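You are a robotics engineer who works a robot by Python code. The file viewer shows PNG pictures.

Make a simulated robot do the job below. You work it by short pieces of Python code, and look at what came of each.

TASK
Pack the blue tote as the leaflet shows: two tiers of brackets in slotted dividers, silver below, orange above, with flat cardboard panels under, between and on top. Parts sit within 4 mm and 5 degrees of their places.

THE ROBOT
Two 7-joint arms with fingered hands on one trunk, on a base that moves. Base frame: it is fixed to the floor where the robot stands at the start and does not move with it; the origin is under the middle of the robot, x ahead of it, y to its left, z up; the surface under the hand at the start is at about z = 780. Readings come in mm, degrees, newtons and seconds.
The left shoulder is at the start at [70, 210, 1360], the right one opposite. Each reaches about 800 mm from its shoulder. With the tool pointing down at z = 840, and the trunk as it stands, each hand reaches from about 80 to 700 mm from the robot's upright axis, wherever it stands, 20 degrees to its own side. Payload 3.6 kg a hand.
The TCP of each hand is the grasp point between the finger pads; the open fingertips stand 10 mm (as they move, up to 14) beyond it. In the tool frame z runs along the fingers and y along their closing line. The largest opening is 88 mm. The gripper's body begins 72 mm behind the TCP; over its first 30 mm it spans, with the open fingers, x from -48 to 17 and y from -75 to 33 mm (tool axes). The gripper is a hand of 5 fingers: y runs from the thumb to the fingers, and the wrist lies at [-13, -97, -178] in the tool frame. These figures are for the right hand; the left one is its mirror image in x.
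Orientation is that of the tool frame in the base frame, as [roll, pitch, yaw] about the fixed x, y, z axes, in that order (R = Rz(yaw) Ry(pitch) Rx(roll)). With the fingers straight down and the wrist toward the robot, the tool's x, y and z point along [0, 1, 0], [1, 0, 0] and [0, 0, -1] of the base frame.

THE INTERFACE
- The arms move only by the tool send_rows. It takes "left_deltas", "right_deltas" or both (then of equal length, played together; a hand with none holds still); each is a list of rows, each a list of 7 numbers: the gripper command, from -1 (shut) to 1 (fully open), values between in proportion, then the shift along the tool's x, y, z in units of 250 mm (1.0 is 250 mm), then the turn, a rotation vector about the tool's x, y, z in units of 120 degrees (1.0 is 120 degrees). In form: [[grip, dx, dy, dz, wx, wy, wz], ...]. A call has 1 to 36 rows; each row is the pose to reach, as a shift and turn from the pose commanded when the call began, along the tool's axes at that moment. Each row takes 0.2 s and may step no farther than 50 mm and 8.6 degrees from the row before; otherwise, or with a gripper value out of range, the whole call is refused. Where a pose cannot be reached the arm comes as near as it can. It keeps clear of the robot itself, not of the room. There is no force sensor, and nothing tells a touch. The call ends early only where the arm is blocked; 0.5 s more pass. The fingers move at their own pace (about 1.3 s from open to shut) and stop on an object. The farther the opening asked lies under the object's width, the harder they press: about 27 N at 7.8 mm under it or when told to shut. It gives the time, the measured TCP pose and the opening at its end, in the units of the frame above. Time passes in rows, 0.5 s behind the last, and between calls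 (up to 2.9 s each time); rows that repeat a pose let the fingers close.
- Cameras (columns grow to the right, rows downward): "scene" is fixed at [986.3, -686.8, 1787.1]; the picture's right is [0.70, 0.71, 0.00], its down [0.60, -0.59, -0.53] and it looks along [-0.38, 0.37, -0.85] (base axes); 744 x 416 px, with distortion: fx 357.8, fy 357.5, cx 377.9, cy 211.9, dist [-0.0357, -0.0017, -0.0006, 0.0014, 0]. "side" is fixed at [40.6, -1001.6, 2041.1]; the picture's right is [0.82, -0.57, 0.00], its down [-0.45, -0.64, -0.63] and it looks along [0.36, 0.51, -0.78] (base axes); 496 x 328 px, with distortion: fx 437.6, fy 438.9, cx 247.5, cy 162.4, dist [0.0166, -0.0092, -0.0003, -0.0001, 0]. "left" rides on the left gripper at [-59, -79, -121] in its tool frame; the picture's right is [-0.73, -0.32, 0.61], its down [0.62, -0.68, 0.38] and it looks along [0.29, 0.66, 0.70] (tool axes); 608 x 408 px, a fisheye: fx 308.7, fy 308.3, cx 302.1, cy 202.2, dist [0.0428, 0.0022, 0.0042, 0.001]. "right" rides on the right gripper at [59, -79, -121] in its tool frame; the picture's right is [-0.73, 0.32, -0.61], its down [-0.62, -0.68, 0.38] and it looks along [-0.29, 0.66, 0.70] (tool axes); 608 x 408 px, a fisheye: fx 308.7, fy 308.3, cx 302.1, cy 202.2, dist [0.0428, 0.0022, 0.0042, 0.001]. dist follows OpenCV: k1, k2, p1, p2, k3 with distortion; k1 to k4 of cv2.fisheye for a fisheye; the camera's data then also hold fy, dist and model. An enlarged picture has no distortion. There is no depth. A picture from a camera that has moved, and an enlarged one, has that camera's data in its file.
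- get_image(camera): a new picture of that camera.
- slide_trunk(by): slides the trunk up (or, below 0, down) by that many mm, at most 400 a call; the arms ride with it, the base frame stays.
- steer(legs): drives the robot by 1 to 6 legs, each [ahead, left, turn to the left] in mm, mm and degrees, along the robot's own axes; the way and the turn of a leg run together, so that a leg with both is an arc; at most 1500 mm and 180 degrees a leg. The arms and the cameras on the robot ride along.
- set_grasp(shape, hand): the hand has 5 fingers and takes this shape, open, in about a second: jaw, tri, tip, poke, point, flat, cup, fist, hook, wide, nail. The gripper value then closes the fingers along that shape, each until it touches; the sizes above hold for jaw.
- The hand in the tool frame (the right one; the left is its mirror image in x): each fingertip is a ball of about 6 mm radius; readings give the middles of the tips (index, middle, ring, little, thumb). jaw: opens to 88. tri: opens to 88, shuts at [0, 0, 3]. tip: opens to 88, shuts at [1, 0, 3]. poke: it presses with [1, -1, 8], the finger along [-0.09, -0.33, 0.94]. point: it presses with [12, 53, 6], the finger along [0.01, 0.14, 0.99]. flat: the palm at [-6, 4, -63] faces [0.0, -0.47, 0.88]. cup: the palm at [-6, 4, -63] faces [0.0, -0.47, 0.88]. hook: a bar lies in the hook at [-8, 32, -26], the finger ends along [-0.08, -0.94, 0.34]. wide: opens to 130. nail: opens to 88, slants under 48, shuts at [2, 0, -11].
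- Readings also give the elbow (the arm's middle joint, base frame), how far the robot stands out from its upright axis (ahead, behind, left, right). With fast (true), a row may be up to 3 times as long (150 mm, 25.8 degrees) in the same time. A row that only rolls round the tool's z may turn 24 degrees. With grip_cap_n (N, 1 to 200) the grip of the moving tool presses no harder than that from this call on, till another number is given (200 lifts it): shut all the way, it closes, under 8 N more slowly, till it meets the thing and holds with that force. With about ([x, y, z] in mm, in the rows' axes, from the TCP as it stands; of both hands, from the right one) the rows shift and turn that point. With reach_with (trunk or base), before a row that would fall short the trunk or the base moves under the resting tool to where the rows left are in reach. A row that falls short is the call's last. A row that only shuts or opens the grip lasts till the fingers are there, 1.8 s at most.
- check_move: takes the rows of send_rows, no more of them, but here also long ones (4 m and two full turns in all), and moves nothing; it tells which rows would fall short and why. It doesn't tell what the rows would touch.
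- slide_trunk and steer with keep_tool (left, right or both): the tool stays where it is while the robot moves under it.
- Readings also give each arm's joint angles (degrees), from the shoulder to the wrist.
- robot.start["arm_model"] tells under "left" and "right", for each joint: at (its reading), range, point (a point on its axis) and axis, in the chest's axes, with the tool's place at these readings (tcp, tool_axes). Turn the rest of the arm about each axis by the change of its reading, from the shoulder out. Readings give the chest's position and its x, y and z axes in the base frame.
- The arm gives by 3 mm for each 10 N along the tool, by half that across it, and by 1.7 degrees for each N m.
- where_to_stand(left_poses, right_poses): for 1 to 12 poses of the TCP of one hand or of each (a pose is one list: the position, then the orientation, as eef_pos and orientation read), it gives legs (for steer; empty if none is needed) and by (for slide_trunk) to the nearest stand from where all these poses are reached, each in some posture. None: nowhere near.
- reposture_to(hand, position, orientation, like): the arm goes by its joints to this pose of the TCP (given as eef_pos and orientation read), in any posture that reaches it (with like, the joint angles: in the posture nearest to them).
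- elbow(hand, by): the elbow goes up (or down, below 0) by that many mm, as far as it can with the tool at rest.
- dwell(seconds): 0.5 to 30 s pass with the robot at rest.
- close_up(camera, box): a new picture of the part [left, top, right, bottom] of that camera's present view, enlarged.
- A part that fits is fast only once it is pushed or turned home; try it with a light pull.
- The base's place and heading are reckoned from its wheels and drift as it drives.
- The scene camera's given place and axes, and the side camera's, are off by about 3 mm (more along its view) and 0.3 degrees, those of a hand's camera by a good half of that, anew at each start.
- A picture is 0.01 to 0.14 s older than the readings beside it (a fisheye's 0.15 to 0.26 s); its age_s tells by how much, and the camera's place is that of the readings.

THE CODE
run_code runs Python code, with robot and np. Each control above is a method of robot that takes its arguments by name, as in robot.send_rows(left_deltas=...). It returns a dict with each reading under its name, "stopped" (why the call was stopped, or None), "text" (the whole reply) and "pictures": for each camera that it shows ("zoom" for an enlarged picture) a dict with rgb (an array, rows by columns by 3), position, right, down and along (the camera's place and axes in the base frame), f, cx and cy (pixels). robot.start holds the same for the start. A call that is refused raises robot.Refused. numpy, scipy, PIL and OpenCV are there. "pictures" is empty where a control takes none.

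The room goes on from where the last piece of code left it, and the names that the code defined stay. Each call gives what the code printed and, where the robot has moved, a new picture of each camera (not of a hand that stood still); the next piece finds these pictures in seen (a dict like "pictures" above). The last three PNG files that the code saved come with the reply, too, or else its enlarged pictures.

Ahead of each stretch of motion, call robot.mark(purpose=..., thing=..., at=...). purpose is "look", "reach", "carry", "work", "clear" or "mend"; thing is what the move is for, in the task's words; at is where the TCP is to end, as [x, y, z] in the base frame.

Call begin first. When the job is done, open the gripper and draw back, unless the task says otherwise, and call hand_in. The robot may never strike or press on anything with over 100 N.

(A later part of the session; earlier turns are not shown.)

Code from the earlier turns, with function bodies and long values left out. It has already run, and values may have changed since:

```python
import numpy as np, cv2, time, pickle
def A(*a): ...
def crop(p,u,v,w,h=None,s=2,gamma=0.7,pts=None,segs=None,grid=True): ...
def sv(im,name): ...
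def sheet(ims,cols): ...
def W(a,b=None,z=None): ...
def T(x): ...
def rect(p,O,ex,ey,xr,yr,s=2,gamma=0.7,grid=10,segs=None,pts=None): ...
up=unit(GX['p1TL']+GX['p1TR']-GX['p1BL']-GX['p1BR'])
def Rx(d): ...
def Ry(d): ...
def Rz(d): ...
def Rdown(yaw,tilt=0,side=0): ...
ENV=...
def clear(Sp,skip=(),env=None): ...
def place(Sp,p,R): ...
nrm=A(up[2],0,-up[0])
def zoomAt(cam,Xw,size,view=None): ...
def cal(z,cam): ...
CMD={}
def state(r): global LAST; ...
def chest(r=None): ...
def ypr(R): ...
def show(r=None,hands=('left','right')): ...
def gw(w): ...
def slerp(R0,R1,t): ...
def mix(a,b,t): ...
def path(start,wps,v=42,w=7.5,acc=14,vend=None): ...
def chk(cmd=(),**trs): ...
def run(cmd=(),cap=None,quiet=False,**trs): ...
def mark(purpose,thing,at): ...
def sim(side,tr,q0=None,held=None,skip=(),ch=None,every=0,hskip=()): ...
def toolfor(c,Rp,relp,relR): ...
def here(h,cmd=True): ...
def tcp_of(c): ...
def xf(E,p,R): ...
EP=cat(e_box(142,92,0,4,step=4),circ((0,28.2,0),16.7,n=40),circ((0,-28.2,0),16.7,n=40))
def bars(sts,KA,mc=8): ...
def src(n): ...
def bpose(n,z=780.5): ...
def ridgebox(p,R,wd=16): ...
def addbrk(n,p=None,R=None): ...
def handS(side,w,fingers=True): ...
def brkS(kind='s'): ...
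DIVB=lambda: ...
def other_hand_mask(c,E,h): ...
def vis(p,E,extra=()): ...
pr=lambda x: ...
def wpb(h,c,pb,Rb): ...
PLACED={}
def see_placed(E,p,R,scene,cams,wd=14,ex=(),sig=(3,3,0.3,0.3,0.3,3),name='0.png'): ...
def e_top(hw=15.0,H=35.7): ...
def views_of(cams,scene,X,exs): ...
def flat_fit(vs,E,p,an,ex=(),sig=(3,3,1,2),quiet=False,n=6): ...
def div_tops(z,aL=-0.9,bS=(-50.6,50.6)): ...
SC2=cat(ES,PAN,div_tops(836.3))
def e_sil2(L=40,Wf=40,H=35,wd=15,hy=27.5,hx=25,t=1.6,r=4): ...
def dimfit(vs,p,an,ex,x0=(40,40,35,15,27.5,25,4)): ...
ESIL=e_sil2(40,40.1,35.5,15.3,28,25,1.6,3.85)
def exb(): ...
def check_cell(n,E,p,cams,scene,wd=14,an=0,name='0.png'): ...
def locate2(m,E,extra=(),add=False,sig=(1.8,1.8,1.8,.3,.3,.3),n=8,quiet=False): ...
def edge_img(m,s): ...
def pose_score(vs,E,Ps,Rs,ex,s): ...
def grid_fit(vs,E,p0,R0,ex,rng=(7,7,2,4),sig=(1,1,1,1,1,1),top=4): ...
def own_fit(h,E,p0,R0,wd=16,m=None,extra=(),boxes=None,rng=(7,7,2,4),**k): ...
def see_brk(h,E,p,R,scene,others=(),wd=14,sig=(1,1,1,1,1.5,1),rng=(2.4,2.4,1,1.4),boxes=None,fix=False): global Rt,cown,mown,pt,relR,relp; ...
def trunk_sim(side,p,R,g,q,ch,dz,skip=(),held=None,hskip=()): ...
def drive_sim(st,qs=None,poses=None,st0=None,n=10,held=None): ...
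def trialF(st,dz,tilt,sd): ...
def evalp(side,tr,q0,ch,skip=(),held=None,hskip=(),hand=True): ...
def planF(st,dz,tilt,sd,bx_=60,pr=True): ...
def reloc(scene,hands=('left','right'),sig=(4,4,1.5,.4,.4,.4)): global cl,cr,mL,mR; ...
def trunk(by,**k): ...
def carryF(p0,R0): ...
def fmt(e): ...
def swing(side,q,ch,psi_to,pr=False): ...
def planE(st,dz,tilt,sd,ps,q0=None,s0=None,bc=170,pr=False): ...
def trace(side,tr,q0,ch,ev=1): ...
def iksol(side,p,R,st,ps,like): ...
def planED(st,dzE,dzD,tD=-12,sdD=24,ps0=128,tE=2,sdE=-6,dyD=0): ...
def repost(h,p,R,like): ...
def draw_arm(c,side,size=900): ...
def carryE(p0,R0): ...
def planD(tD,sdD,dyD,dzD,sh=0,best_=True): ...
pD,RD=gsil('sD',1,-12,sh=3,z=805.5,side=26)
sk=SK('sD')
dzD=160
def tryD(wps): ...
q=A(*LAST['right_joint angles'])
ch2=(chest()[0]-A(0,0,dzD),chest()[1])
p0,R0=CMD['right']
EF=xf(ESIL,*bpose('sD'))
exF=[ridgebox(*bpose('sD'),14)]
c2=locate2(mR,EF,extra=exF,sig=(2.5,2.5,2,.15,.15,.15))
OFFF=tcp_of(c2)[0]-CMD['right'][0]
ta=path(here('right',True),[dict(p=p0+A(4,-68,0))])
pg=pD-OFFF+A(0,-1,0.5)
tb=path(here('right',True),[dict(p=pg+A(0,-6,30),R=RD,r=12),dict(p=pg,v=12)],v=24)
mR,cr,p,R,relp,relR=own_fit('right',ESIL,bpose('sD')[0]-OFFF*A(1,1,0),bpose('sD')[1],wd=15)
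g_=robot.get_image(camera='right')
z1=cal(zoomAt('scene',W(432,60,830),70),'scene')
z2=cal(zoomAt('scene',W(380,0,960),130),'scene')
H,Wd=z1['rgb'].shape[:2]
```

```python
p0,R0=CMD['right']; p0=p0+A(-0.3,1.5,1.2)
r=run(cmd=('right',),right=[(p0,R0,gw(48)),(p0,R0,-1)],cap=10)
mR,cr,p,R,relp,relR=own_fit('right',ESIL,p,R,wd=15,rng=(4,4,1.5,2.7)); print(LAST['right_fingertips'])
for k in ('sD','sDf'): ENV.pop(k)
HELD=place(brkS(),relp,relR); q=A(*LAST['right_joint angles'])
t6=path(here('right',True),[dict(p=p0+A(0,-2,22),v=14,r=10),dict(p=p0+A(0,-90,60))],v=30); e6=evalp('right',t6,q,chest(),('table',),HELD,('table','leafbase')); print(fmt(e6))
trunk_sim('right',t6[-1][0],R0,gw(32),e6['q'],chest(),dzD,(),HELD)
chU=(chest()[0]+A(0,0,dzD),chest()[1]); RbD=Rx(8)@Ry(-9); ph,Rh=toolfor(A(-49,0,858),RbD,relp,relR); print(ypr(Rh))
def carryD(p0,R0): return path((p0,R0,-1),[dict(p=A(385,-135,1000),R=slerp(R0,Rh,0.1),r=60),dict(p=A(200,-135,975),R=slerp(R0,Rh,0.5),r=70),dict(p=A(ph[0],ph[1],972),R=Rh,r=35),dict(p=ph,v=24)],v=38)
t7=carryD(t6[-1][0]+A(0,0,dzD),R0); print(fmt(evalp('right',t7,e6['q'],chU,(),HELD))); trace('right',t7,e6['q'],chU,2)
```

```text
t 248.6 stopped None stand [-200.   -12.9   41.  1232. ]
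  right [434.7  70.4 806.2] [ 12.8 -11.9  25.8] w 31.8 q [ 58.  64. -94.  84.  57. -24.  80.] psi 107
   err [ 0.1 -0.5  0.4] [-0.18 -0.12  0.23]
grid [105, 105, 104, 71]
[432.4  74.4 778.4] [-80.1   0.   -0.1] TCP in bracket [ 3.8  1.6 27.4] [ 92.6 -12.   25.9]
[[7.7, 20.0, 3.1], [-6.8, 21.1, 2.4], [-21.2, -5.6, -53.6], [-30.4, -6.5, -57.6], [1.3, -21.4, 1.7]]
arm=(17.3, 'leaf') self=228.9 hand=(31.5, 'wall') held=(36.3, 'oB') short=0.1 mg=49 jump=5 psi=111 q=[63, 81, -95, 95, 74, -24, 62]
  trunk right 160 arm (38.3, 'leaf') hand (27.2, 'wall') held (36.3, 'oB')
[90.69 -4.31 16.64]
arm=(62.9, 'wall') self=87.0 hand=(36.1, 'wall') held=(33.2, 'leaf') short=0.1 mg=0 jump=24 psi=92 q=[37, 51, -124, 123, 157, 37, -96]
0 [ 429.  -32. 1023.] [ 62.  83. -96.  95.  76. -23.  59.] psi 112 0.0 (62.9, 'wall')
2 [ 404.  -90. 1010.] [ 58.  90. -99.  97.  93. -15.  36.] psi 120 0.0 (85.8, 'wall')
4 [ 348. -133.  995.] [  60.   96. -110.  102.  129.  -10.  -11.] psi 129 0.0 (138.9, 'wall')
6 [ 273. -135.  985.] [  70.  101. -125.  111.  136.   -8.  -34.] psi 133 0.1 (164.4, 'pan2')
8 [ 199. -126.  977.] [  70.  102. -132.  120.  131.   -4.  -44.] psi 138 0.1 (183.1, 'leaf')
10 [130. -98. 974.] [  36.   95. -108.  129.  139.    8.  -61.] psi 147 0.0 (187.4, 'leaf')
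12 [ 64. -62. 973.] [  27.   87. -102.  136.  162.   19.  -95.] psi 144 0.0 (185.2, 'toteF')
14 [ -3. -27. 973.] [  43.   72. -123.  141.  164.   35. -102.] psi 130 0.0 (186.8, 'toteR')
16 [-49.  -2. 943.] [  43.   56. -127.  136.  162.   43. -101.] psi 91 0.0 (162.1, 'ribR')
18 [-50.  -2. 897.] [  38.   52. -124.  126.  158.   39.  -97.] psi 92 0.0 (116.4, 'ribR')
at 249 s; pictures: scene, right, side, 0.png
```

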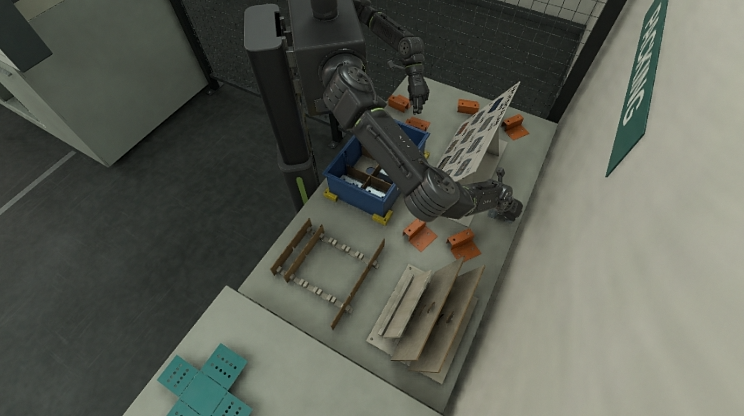

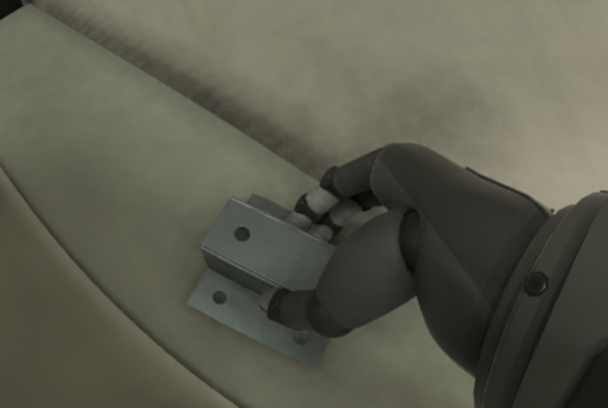

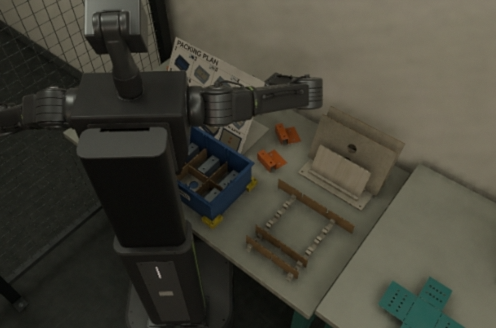

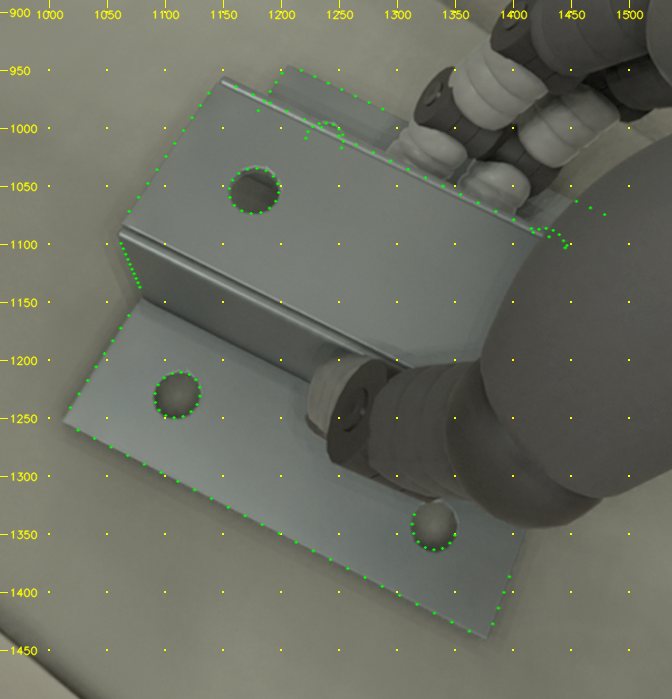

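```python
t6=path(here('right',True),[dict(p=p0+A(0,-3,14),v=12,r=8),dict(p=p0+A(0,-88,36))],v=30); e6=evalp('right',t6,q,chest(),('table',),HELD,('table','leafbase')); print(fmt(e6))
trunk_sim('right',t6[-1][0],R0,gw(32),e6['q'],chest(),dzD,(),HELD)
def carryD(p0,R0,Ra,Rb_,Rc_): return path((p0,R0,-1),[dict(p=A(385,-140,990),R=Ra,r=60),dict(p=A(205,-140,975),R=Rb_,r=70),dict(p=A(40,-50,972),R=Rc_,r=60),dict(p=A(ph[0],ph[1],968),R=Rh,r=30),dict(p=ph,v=24)],v=38)
for Ra,Rb_,Rc_ in ((Rdown(18,-12,16),Rdown(35,-8,8),Rdown(70,-4,10)),(Rdown(15,-12,20),Rdown(25,-10,14),Rdown(60,-6,14)),(Rdown(18,-12,12),Rdown(40,-4,0),Rdown(75,-4,5))):
    t7=carryD(t6[-1][0]+A(0,0,dzD),R0,Ra,Rb_,Rc_); print(len(t7),fmt(evalp('right',t7,e6['q'],chU,(),HELD)))
trace('right',t7,e6['q'],chU,2)
```

```text
arm=(24.3, 'leaf') self=228.6 hand=(31.5, 'wall') held=(28.8, 'oB') short=0.0 mg=50 jump=4 psi=113 q=[61, 78, -97, 92, 72, -21, 64]
  trunk right 160 arm (37.1, 'leaf') hand (27.2, 'wall') held (28.8, 'oB')
20 arm=(63.0, 'wall') self=81.8 hand=(36.2, 'wall') held=(42.2, 'leaf') short=0.1 mg=1 jump=20 psi=104 q=[49, 44, -139, 123, -30, -42, 100]
22 arm=(63.0, 'wall') self=79.4 hand=(36.2, 'wall') held=(43.2, 'leaf') short=0.1 mg=0 jump=21 psi=107 q=[51, 42, -142, 123, -31, -44, 103]
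20 arm=(63.1, 'wall') self=81.7 hand=(36.2, 'wall') held=(43.2, 'wall') short=0.1 mg=1 jump=20 psi=97 q=[43, 48, -131, 123, -26, -39, 92]
0 [ 429.  -30. 1001.] [ 60.  80. -97.  93.  71. -21.  63.] psi 114 0.0 (63.1, 'wall')
2 [405. -90. 995.] [ 59.  87. -99.  99.  67. -22.  59.] psi 119 0.0 (86.6, 'wall')
4 [ 350. -137.  987.] [  56.   95. -104.  110.   43.  -21.   70.] psi 126 0.0 (143.8, 'wall')
6 [ 276. -140.  981.] [  59.  100. -116.  124.    6.  -26.   92.] psi 132 0.0 (163.5, 'leaf')
8 [ 201. -130.  976.] [  59.   99. -128.  133.  -18.  -35.   99.] psi 142 0.0 (193.1, 'leaf')
10 [ 132. -100.  974.] [  56.   92. -133.  139.  -28.  -41.   97.] psi 151 0.0 (199.0, 'toteR')
12 [ 66. -64. 972.] [  53.   80. -136.  142.  -30.  -47.   90.] psi 154 0.1 (194.8, 'toteR')
14 [ -0. -29. 970.] [  52.   65. -136.  143.  -25.  -49.   85.] psi 132 0.1 (190.6, 'toteR')
16 [-49.  -2. 943.] [  49.   52. -134.  136.  -21.  -45.   86.] psi 97 0.0 (161.3, 'ribR')
18 [-50.  -2. 897.] [  44.   49. -132.  126.  -25.  -41.   90.] psi 97 0.0 (115.7, 'ribR')
at 249 s; pictures: none, as the robot has not moved
```

```python
mark('carry','silver bracket',A(-50,0,826))
r=run(cmd=('right',),right=t6)
r=trunk(168)
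def carryD(p0,R0): return path((p0,R0,-1),[dict(p=A(385,-140,990),R=Rdown(18,-12,14),r=60),dict(p=A(205,-135,972),R=Rdown(45,-6,8),r=70),dict(p=A(70,-15,962),R=Rdown(80,-4,14),r=60),dict(p=A(ph[0],ph[1],958),R=Rh,r=25),dict(p=ph,v=24)],v=38)
t7=carryD(*CMD['right']); print(len(t7),fmt(evalp('right',t7,A(*LAST['right_joint angles']),chest(),(),HELD)))
print([clear(place(HELD,p_,R_)) for p_,R_,g in t7][6:])
mR,cr,p,R,relp2,relR2=own_fit('right',ESIL,CMD['right'][0]+CMD['right'][1]@relp,CMD['right'][1]@relR,wd=15,rng=(3,3,1.5,2.7))
c_=chk(cmd=('right',),right=t7)
```

```text
t 250.3 stopped None stand [-200.   -12.9   41.  1232. ]
  right [433.6 -17.6 840.8] [ 12.5 -12.1  26. ] w 28.1 q [ 59.  79. -95.  93.  71. -21.  65.] psi 113
   err [-1.  -0.5 -1. ] [-0.    0.09 -0.08]
sync left [  -0.5  272.3 1046.3] [-44.98   5.06  -0.  ] read-cmd [ 0.2  0.7 -0.8]
sync right [ 433.   -17.2 1009.3] [ 12.59 -11.97  26.  ] read-cmd [1.6 0.2 0.1]
None [-200.   -12.9   41.  1399.8] 252.9
20 arm=(64.3, 'wall') self=99.4 hand=(37.5, 'wall') held=(36.1, 'leaf') short=0.1 mg=6 jump=19 psi=100 q=[45, 46, -135, 121, -29, -40, 97]
[(46.6, 'leaf'), (36.1, 'leaf'), (44.8, 'leaf'), (28.8, 'toteF'), (24.0, 'toteF'), (28.0, 'rib2'), (32.5, 'rib2'), (35.5, 'rib2'), (52.9, 'rib2'), (38.4, 'rib4'), (8.8, 'rib4'), (6.2, 'rib3'), (6.2, 'rib3'), (6.2, 'rib3')]
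grid [113, 108, 106, 76]
[428.8 -14.6 980.7] [-79.4  -3.2   1.1] TCP in bracket [ 3.9  2.  28.6] [92.2 -8.7 27. ]
check(20 rows): every row is in reach
at 253 s; pictures: scene, right, left, side, 0.png
```

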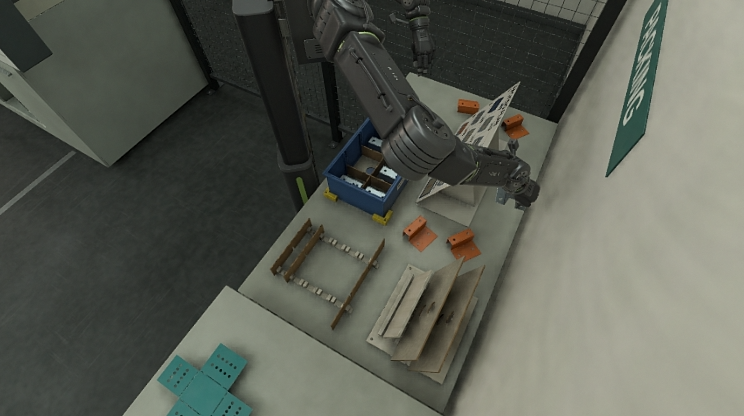

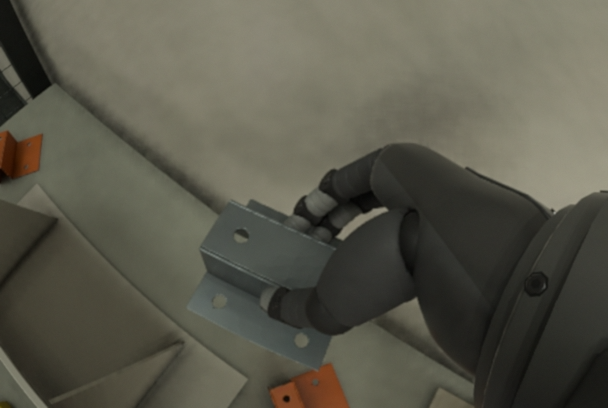

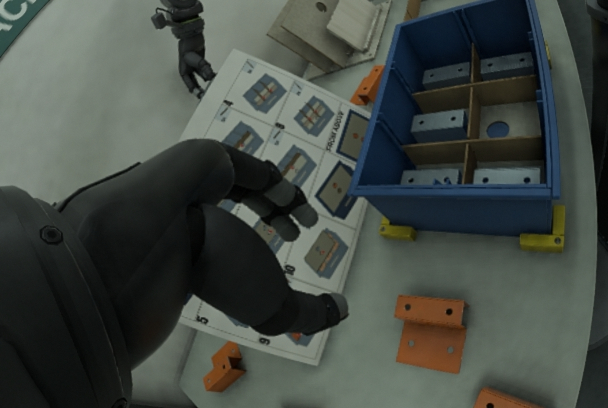

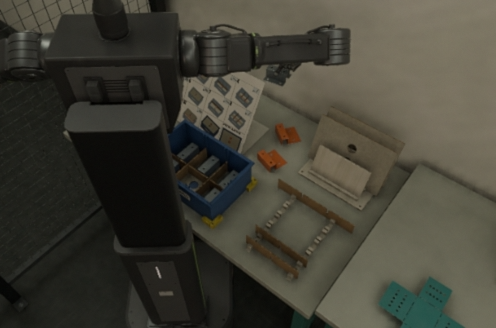

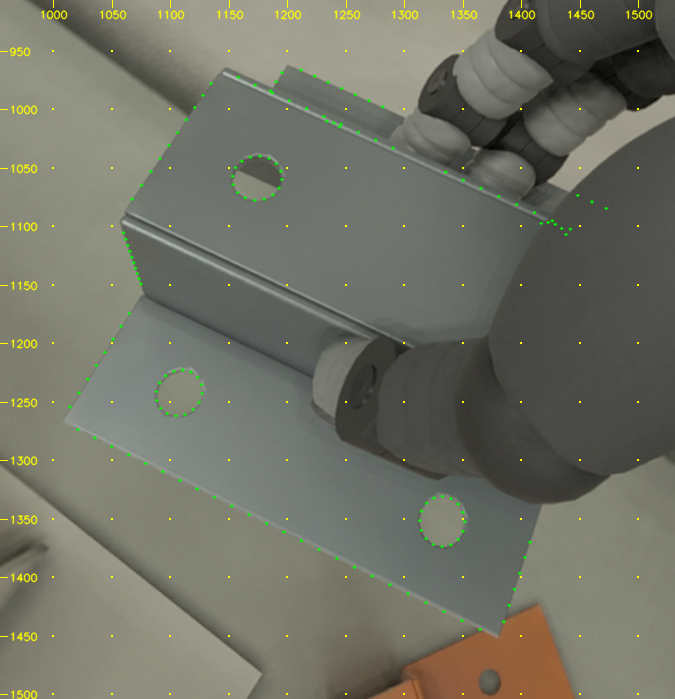

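```python
relp,relR=relp2,relR2; HELD=place(brkS(),relp,relR)
CE={k:v for k,v in ENV.items() if k[:3] in('tot','rib') or k in('L1','S1','S2','sF','sA','sC')}
for t in (0,4,8,12):
    row=[]
    for s in (0,-4,-8,-12,-16):
        Rb=Rx(t)@Ry(s); low=min((Rb@A(x,y,0))[2] for x in (-40,40) for y in (-40,40)); p_,R_=toolfor(A(-50.4,0,788.8-low),Rb,relp,relR)
        row.append((s,clear(place(handS('right',41),p_,R_),env=CE)))
    print(t,row)
```

```text
0 [(0, (-7.8, 'S1')), (-4, (-6.5, 'S1')), (-8, (-4.2, 'S1')), (-12, (-1.6, 'S1')), (-16, (0.3, 'S1'))]
4 [(0, (-5.9, 'L1')), (-4, (-0.9, 'L1')), (-8, (1.9, 'S1')), (-12, (4.0, 'S1')), (-16, (5.9, 'S1'))]
8 [(0, (-3.3, 'L1')), (-4, (2.8, 'L1')), (-8, (7.5, 'S1')), (-12, (9.4, 'S1')), (-16, (11.1, 'S1'))]
12 [(0, (0.1, 'L1')), (-4, (6.2, 'L1')), (-8, (7.8, 'S2')), (-12, (8.7, 'S2')), (-16, (9.5, 'S2'))]
at 253 s; pictures: none, as the robot has not moved
```

```python
RbD=Rx(6)@Ry(-7); ph,Rh=toolfor(A(-48.5,-1,857),RbD,relp,relR); print(ypr(Rh))
t7=carryD(*CMD['right']); print(len(t7),fmt(evalp('right',t7,A(*LAST['right_joint angles']),chest(),(),HELD)))
c_=chk(cmd=('right',),right=t7)
if 'every row is in reach' in c_['text']:
    r=run(cmd=('right',),right=t7)
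    p,R=see_brk('right',ESIL,A(-48.5,-1,857),RbD,SC2,others=('left',),sig=(1,1,1,2,2,1))
```

```text
[91.09 -2.91 19.78]
20 arm=(64.3, 'wall') self=107.9 hand=(37.5, 'wall') held=(38.4, 'leaf') short=0.1 mg=6 jump=19 psi=110 q=[44, 48, -133, 120, -32, -34, 99]
check(20 rows): every row is in reach
t 257.8 stopped None stand [-200.   -12.9   41.  1399. ]
  right [-48.7  -3.5 884.3] [90.9 -3.  19.7] w 28.8 q [  32.   53. -119.  120.  -25.  -30.   85.] psi 100
   err [-0.6 -1.5 -1.7] [-0.11 -0.05 -0.22]
cam [-1.67 -1.64  2.32 -0.29 -0.02  0.2 ] scores [155, 155, 155, 154, 154] of 432
by rel [-50.5   0.2 855.2] [-0.9  5.7  6.9]
cam [-0.36  1.19  0.23  0.21  0.08 -0.01] scores [521, 521, 521, 520, 520] of 615
grid [195, 181, 147, 117]
true-cmd [-2.   1.3 -1.8] bracket [-49.8  -2.4 853.6] [-2.5  1.8  8.4] TCP in it [ 4.2  2.7 30.2] [93.8 -4.5 28.4]
at 258 s; pictures: scene, right, side, 0.png, 1.png
```

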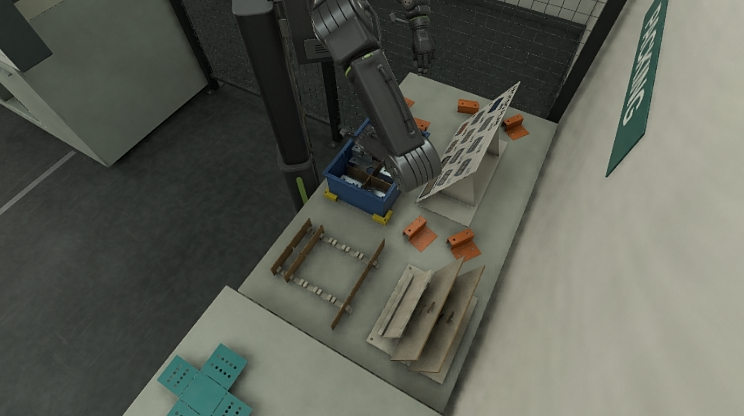

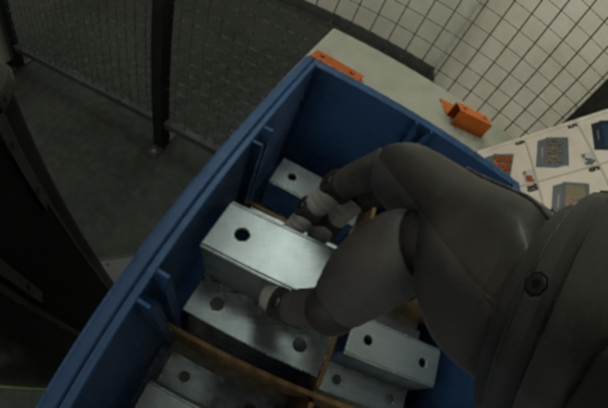

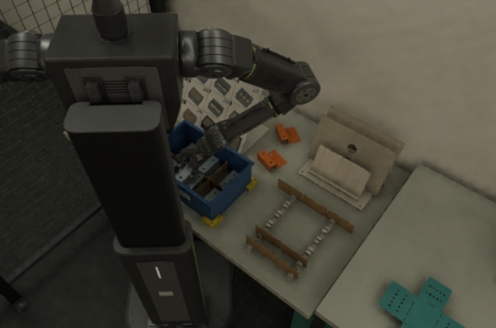

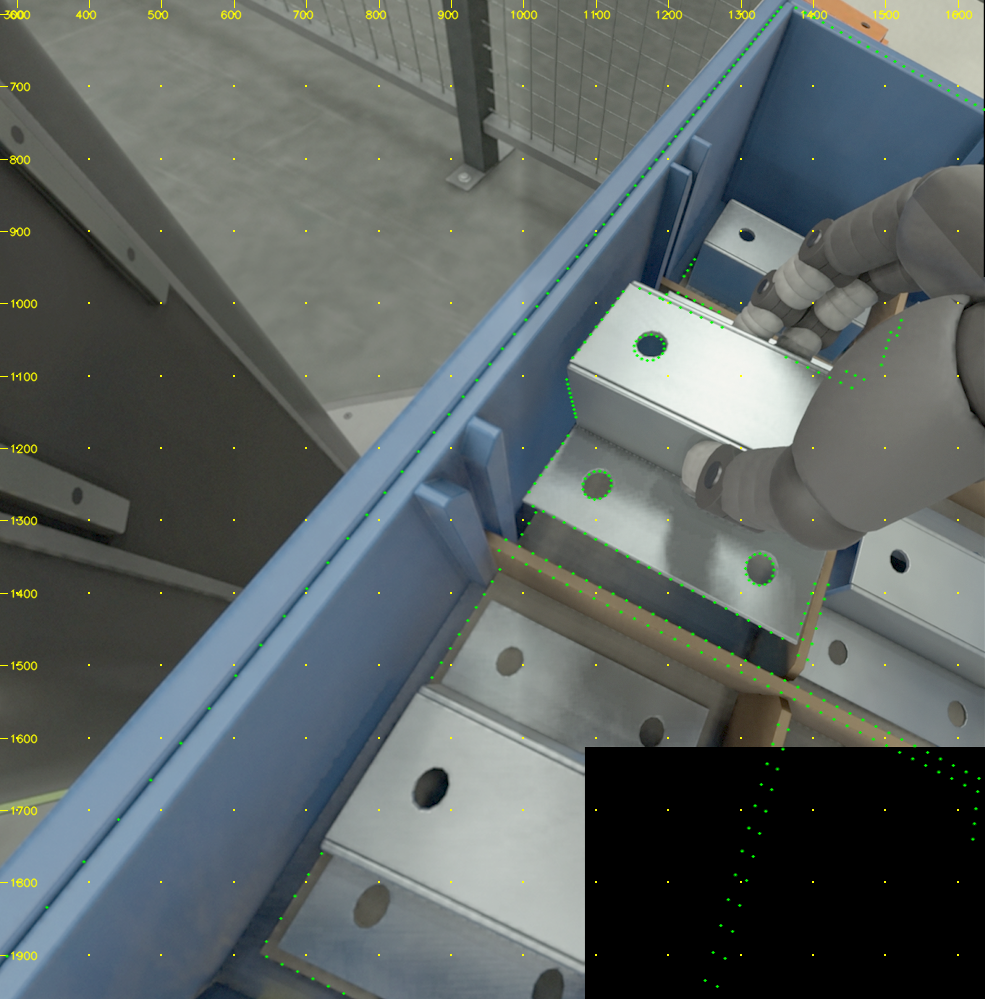

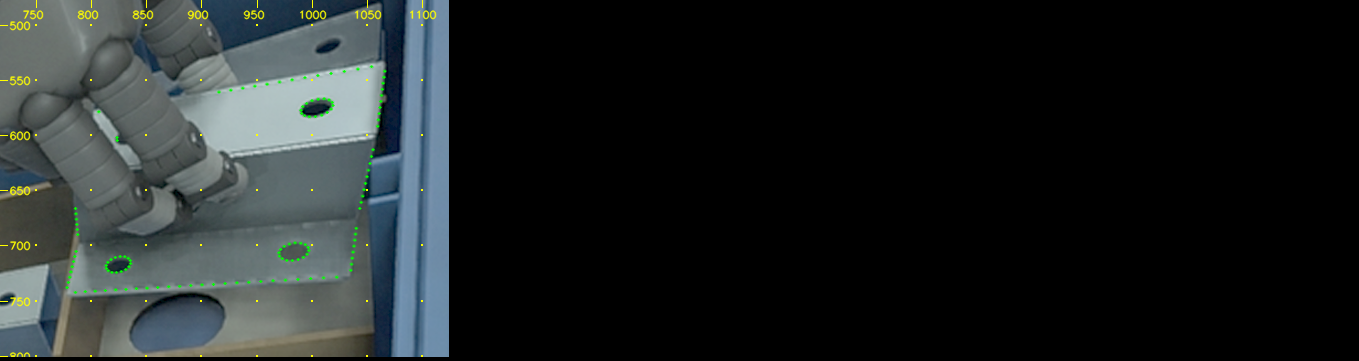

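```python
for t in (0,2,4):
    row=[]
    for s in (-4,-6,-8,-10):
        Rb=Rx(t)@Ry(s); low=min((Rb@A(x,y,0))[2] for x in (-40,40) for y in (-40,40)); p_,R_=toolfor(A(-50.4,0,788.8-low),Rb,relp,relR)
        row.append((s,clear(place(handS('right',41),p_,R_),env=CE)))
    print(t,row)
Rb=Rx(2)@Ry(-7.5); low=min((Rb@A(x,y,0))[2] for x in (-40,40) for y in (-40,40)); print(low)
w1=wpb('right',cown,A(-50.3,-0.3,843),Rb); w2=wpb('right',cown,A(-50.2,0,788.8-low+3),Rb)
tr=path(here('right',True),[dict(p=w1[0],R=w1[1],r=5,v=10),dict(p=w2[0],R=w2[1],v=16)],acc=8)
sim('right',[(p_+A(-2,1.3,-1.8),R_,gw(32)) for p_,R_,g in tr],skip=('floor',))
r=run(cmd=('right',),right=tr)
p,R=see_brk('right',ESIL,A(-50.4,0,798),Rb,SC2,others=('left',),sig=(1,1,1,2,2,1))
```

```text
0 [(-4, (-4.2, 'S1')), (-6, (-2.7, 'S1')), (-8, (-1.7, 'S1')), (-10, (-0.7, 'S1'))]
2 [(-4, (-1.5, 'L1')), (-6, (0.2, 'S1')), (-8, (1.2, 'S1')), (-10, (2.4, 'S1'))]
4 [(-4, (0.5, 'L1')), (-6, (3.0, 'S1')), (-8, (4.2, 'S1')), (-10, (5.1, 'S1'))]
-6.613847035718071
right 6 rows arm (48.2, 'ribR')@5 self (144.3, 'col')@0 hand (4.8, 'S1')@5 held - short 0.0 psi [99, 100, 100, 99, 99, 98] end [  27.   47. -114.  106.  -29.  -21.   89.]
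t 259.4 stopped None stand [-200.   -12.9   41.  1399. ]
  right [-49.    0.7 830.8] [93.5 -2.7 20.8] w 27.8 q [  26.   48. -113.  106.  -29.  -20.   87.] psi 100
   err [-1.   0.4  0. ] [-0.05  0.1   0.08]
cam [ 0.85 -1.97  0.48 -0.04 -0.44  0.17] scores [157, 157, 157, 144, 144] of 407
by rel [-49.7   0.1 800.8] [0.1 2.  7.1]
cam [ 0.98  0.99 -0.04  0.24 -0.12  0.08] scores [504, 504, 504, 504, 503] of 573
grid [149, 145, 131, 106]
true-cmd [-1.3  1.4  0.6] bracket [-49.9  -0.2 801.3] [1.8 0.4 6.1] TCP in it [ 3.8  2.  29.8] [92.  -3.1 27.2]
at 259 s; pictures: scene, right, side, 0.png, 1.png
```

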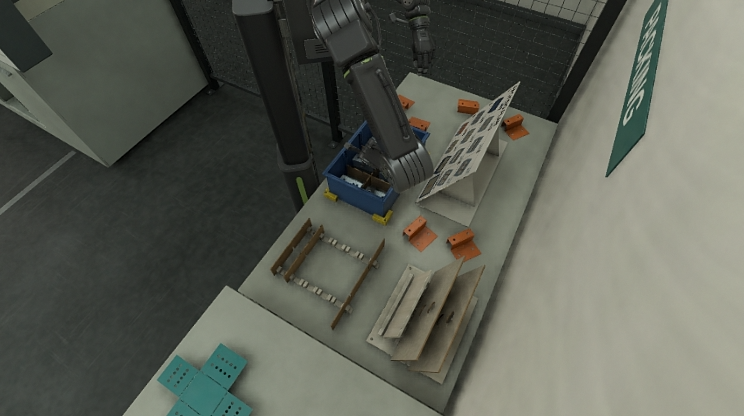

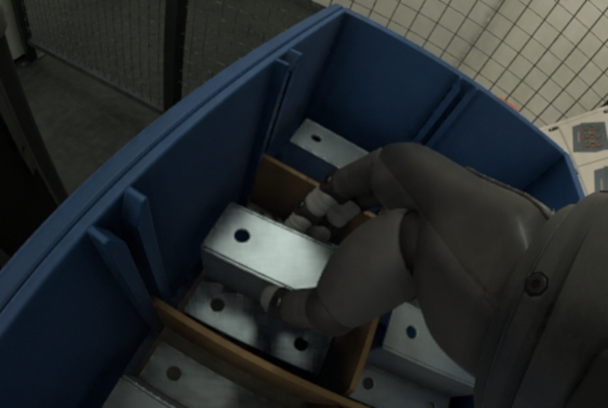

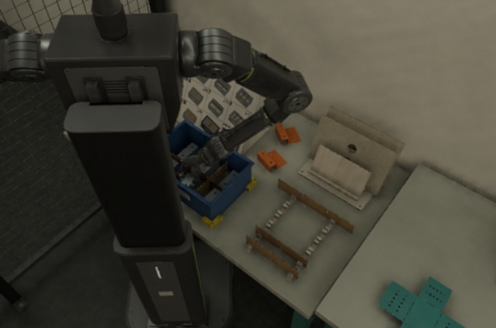

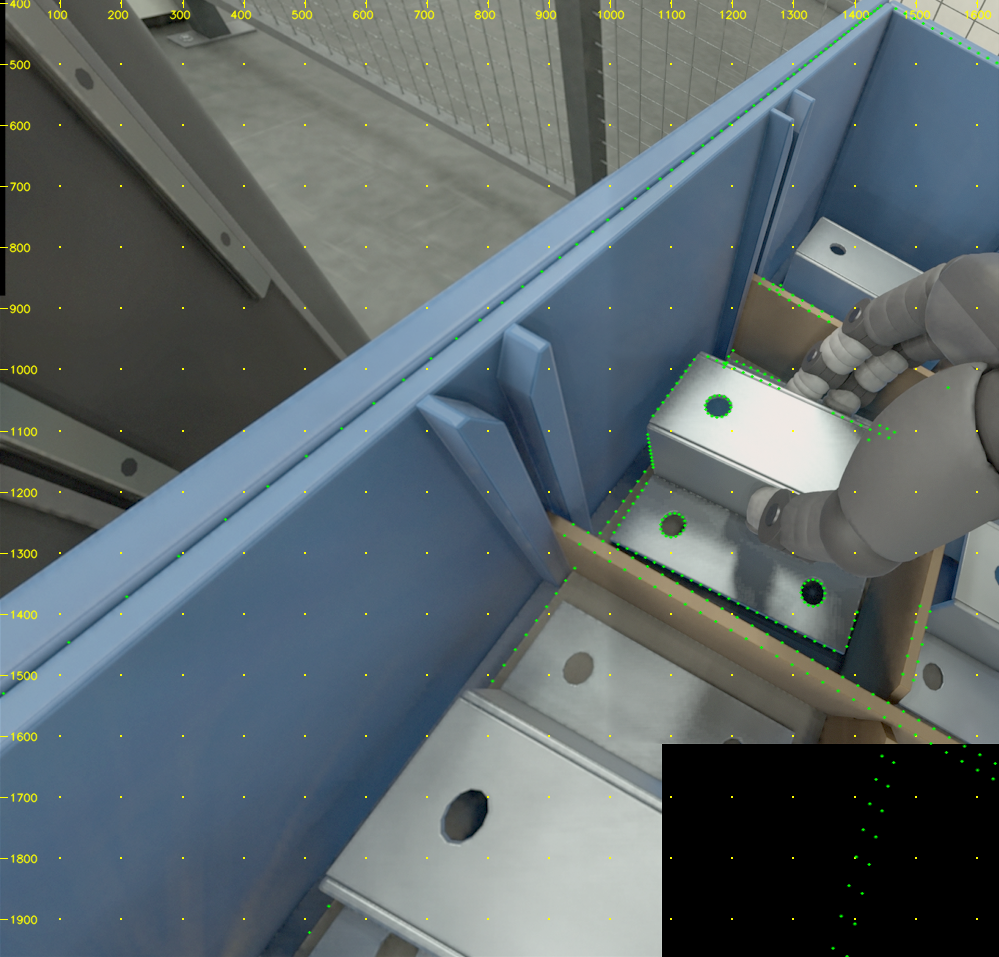

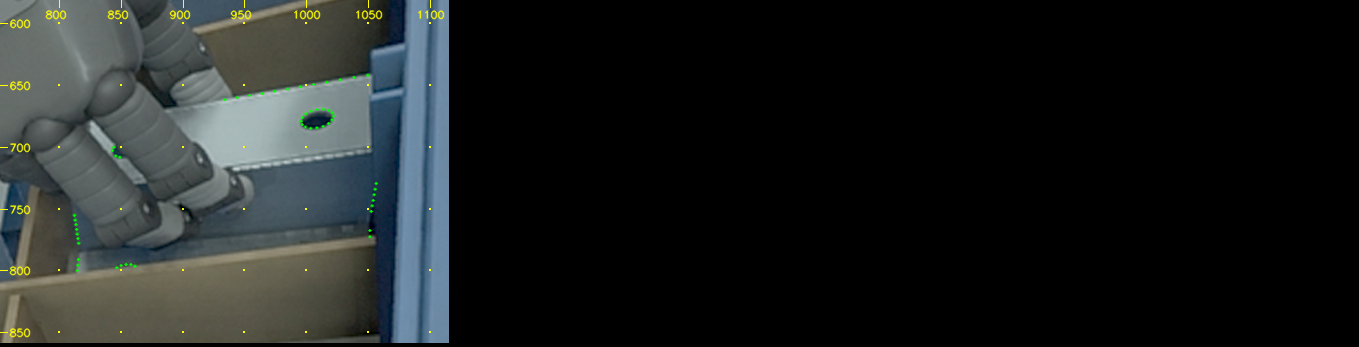

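```python
Rb=Rz(0.6)@Rx(3)@Ry(-6.3); low=min((Rb@A(x,y,0))[2] for x in (-40,40) for y in (-40,40))
w2=wpb('right',cown,A(-50.3,0,788.6-low),Rb); p0,R0=CMD['right']
print((w2[0]-p0).round(1),clear(place(handS('right',39),w2[0]+A(-1.3,1.4,0.6),w2[1]),env=CE))
tr=[mix((p0,R0,-1,0),(*w2,-1,0),t)[:3] for t in (0.55,1)]+[(*w2,gw(33)),(*w2,gw(39))]
r=run(cmd=('right',),right=tr,quiet=True)
p2_,R2_=CMD['right']
tr=path(here('right',True),[dict(p=p2_+A(0,-2,28),v=14,r=10),dict(p=p2_+A(5,-8,105),r=35),dict(p=A(40,-20,960),R=Rdown(75,0,10))])
print(fmt(evalp('right',tr,A(*LAST['right_joint angles']),chest(),('floor',))))
mark('clear','silver bracket',tr[-1][0])
r=run(cmd=('right',),right=tr)
p,R=check_cell('sD',ESIL,A(-50.4,0,788.3),('right','left'),SC2)
```

```text
[-0.5 -1.2 -6.1] (3.9, 'S1')
arm=(45.6, 'ribR') self=127.2 hand=(31.7, 'sF') short=0.0 mg=7 jump=9 psi=134 q=[31, 73, -112, 137, -30, -40, 87]
t 263.7 stopped None stand [-200.   -12.9   41.  1399.1]
  right [ 38.4 -21.7 960.9] [75.2  0.   9.8] w 37.3 q [  31.   73. -113.  137.  -31.  -41.   88.] psi 136
   err [-1.6 -1.7  0.9] [-0.05 -0.19  0.19]
cam [-1.77 -1.98 -0.89 -0.07 -0.58 -0.19] scores [478, 478, 478, 478, 478] of 735
cam [ 0.97  0.65  0.06  0.21 -0.14  0.09] scores [616, 616, 616, 616, 616] of 698
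flat [-52.7  -1.1 788.9] 0.0 [227, 227, 227, 223, 120, 102]
flat [-52.8  -1.  788.9] 0.1 [179, 179, 176]
flat [-52.5  -1.4 788.9] 0.0 [55, 55, 55]
at 264 s; pictures: scene, right, side, 0.png
```

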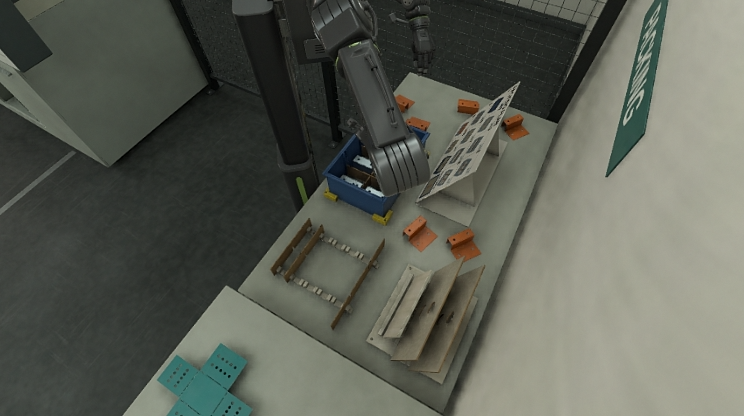

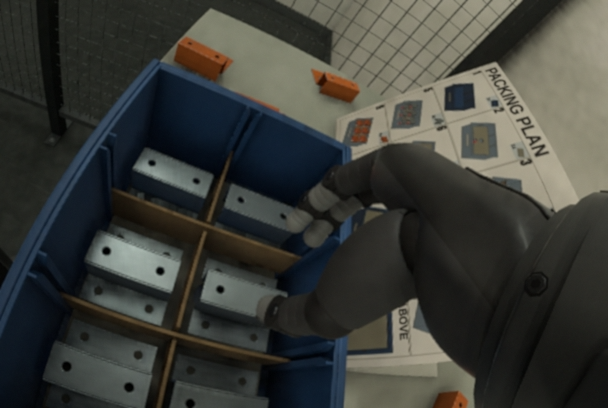

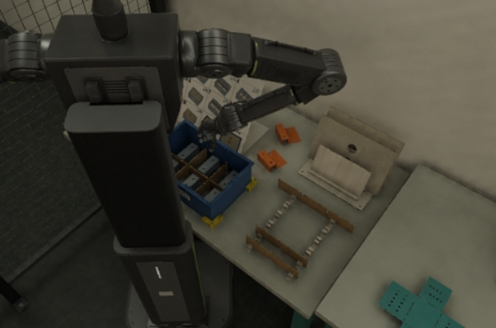

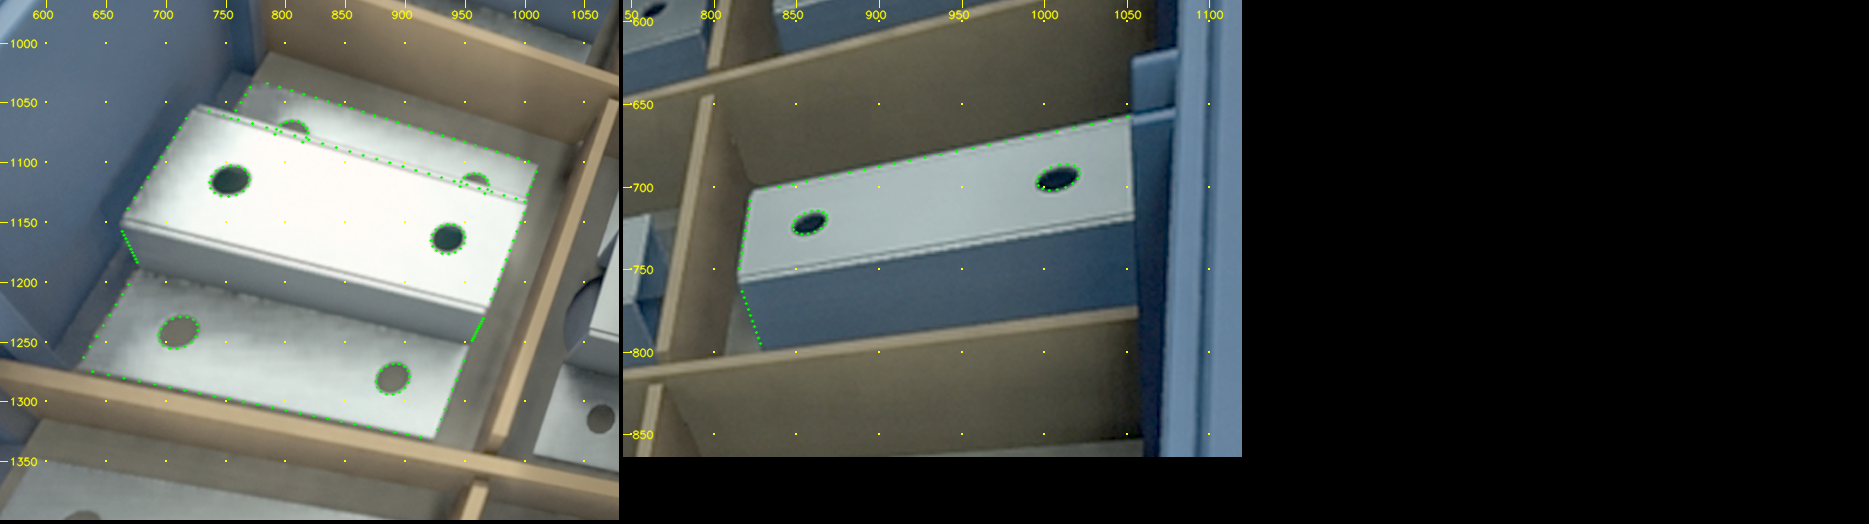

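```python
PLACED['sD']=(A(-52.7,-1.1,788.3),Rz(0)); addbrk('sD',*PLACED['sD'])
vs=views_of(('right','left'),SC2,A(0,0,800),DIVB()+exb())
rb=[ridgebox(*PLACED[n],14) for n in PLACED]
for n in PLACED: print(n,end=' '); flat_fit(vs,ESIL,PLACED[n][0],0,DIVB()+rb,sig=(1.5,1.5,0.7,1),n=3)
c,m=vs[0]; O=A(241.5,165.5,913)+Ry(30)@A(-3,0,0); ey=Ry(30)@A(0,0,1)
ims=[]
for (x,y) in ((150,35),(150,-55)):
    z=zoomAt('right',W(O+A(0,x,0)+ey*y),64); q_=dict(c); q_.update(rgb=z['rgb'],f=z['f'],cx=z['cx'],cy=z['cy'])
    ims.append(rect(q_,O,A(0,1,0),ey,(x+62,x-62),(y-50,y+50),s=7,grid=0,gamma=0.8))
sv(sheet(ims,2),'0.png')
```

```text
cam [-1.72 -1.96 -0.88 -0.07 -0.59 -0.18] scores [480, 480, 480, 480, 480] of 735
cam [ 0.96  0.65  0.05  0.21 -0.14  0.09] scores [617, 617, 617, 617, 616] of 698
sA flat [-50.1 102.2 789.4] -0.5 [151, 151, 150]
sB flat [  47.9 -101.1  789.3] -0.1 [165, 165, 165]
sC flat [ -50.6 -100.2  789.1] -0.2 [220, 220, 219]
sF flat [ 52.6   0.1 788.4] -0.2 [207, 207, 206]
sE flat [ 50.4 100.1 789.1] -0.1 [151, 150, 150]
sD flat [-52.8  -1.1 788.9] 0.0 [227, 226, 224]
at 264 s; pictures: 0.png
```

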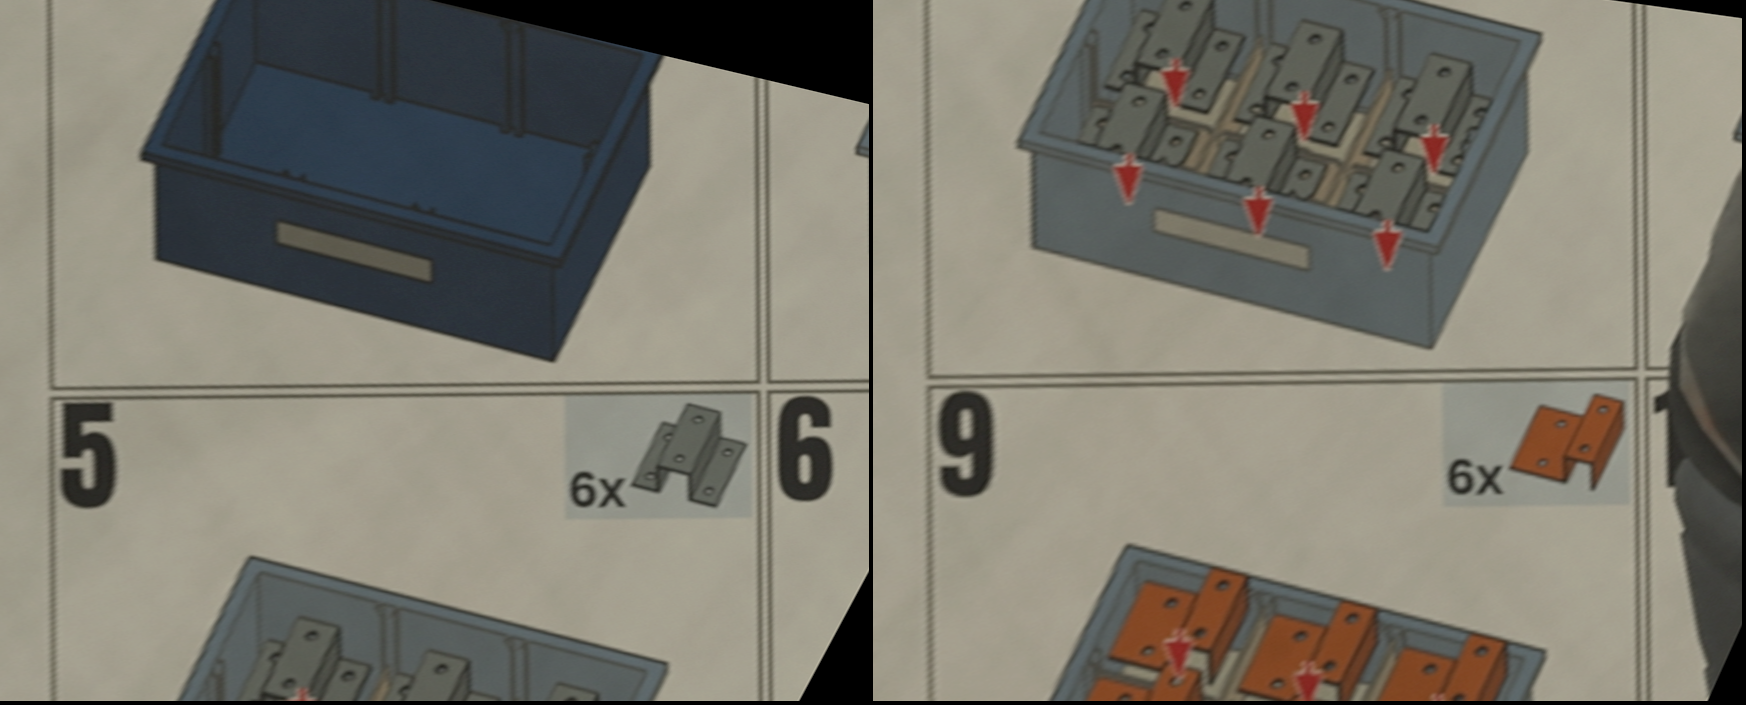

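```python
print(up,nrm,ENV['pan2'],EP[:,:3].min(0),EP[:,:3].max(0)); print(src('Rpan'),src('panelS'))
E2=A(383.4,-385,963.9); up2=A(np.sin(np.radians(18.1)),0,np.cos(np.radians(18.1)))
KA=[]
for sd in (0,20):
    KA+=[('pick s%d'%sd,'right',E2-14*up2,Rdown(0,-10,sd)),(' lift','right',E2+110*up2,Rdown(0,-5,sd)),(' vert','right',A(80,0,1085),Rdown(0,0,sd)),(' mid','right',A(0,0,990),Rdown(0,20,sd)),(' end40','right',A(-64,0,914),Rdown(0,40,sd))]
KA+=[('div6','right',A(151,-385,822),Rdown(0)),('L hov','right',A(0,0,965),Rdown(0)),('div1','right',A(-88,-404,822),Rdown(0)),('S hov','right',A(20,50,955),Rdown(90)),('S2 hov','right',A(20,-50,955),Rdown(90))]
bars([(-300,-130,20,1393),(-340,-160,30,1393),(-380,-185,45,1393),(-280,-60,10,1393)],KA)
```

```text
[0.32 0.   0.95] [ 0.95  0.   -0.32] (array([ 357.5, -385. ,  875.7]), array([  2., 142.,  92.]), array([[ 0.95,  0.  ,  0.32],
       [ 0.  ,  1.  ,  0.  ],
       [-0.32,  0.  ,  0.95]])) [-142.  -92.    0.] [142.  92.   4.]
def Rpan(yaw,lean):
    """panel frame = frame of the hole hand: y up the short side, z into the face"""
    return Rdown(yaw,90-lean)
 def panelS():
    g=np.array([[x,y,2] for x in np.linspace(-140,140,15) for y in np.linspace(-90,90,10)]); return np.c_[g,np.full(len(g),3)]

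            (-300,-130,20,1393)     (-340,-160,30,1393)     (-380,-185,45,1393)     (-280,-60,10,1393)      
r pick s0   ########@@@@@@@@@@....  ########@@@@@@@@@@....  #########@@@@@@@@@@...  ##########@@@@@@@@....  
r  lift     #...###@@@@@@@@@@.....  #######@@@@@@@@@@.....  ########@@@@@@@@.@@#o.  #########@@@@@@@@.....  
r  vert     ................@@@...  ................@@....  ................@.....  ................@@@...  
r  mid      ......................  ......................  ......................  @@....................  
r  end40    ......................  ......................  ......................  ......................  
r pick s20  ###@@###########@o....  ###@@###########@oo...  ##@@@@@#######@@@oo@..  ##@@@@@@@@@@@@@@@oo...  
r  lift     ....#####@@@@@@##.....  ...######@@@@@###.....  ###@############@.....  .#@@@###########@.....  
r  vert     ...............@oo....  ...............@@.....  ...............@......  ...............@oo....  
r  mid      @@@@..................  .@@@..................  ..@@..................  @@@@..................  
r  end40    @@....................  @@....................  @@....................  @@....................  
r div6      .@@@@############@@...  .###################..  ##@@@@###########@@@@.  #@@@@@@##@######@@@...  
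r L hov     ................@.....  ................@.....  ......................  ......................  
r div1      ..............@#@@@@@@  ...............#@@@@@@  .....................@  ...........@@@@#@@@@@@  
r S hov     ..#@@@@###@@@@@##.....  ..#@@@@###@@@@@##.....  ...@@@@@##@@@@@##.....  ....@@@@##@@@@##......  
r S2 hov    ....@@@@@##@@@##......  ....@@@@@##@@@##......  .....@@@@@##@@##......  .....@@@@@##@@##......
at 264 s; pictures: none, as the robot has not moved
```

```python
a=robot.get_image(camera='scene')['pictures']['scene']['rgb']; b=robot.get_image(camera='side')['pictures']['side']['rgb']
from PIL import Image
Image.fromarray(a).resize((1488,832),Image.LANCZOS).save('0.png'); Image.fromarray(b).resize((1240,820),Image.LANCZOS).save('1.png')
show()
```

```text
t 263.7 stopped None stand [-200.   -12.9   41.  1399.1]
  left [  -0.7  273.3 1047. ] [-44.9   5.2  -0.1] w 39.8 q [ 34.  55. -64. 125.  73. -50. -31.] psi 74
  right [ 38.4 -21.7 960.9] [75.2  0.   9.8] w 37.3 q [  31.   73. -113.  137.  -31.  -41.   88.] psi 136
at 264 s; pictures: 0.png, 1.png
```

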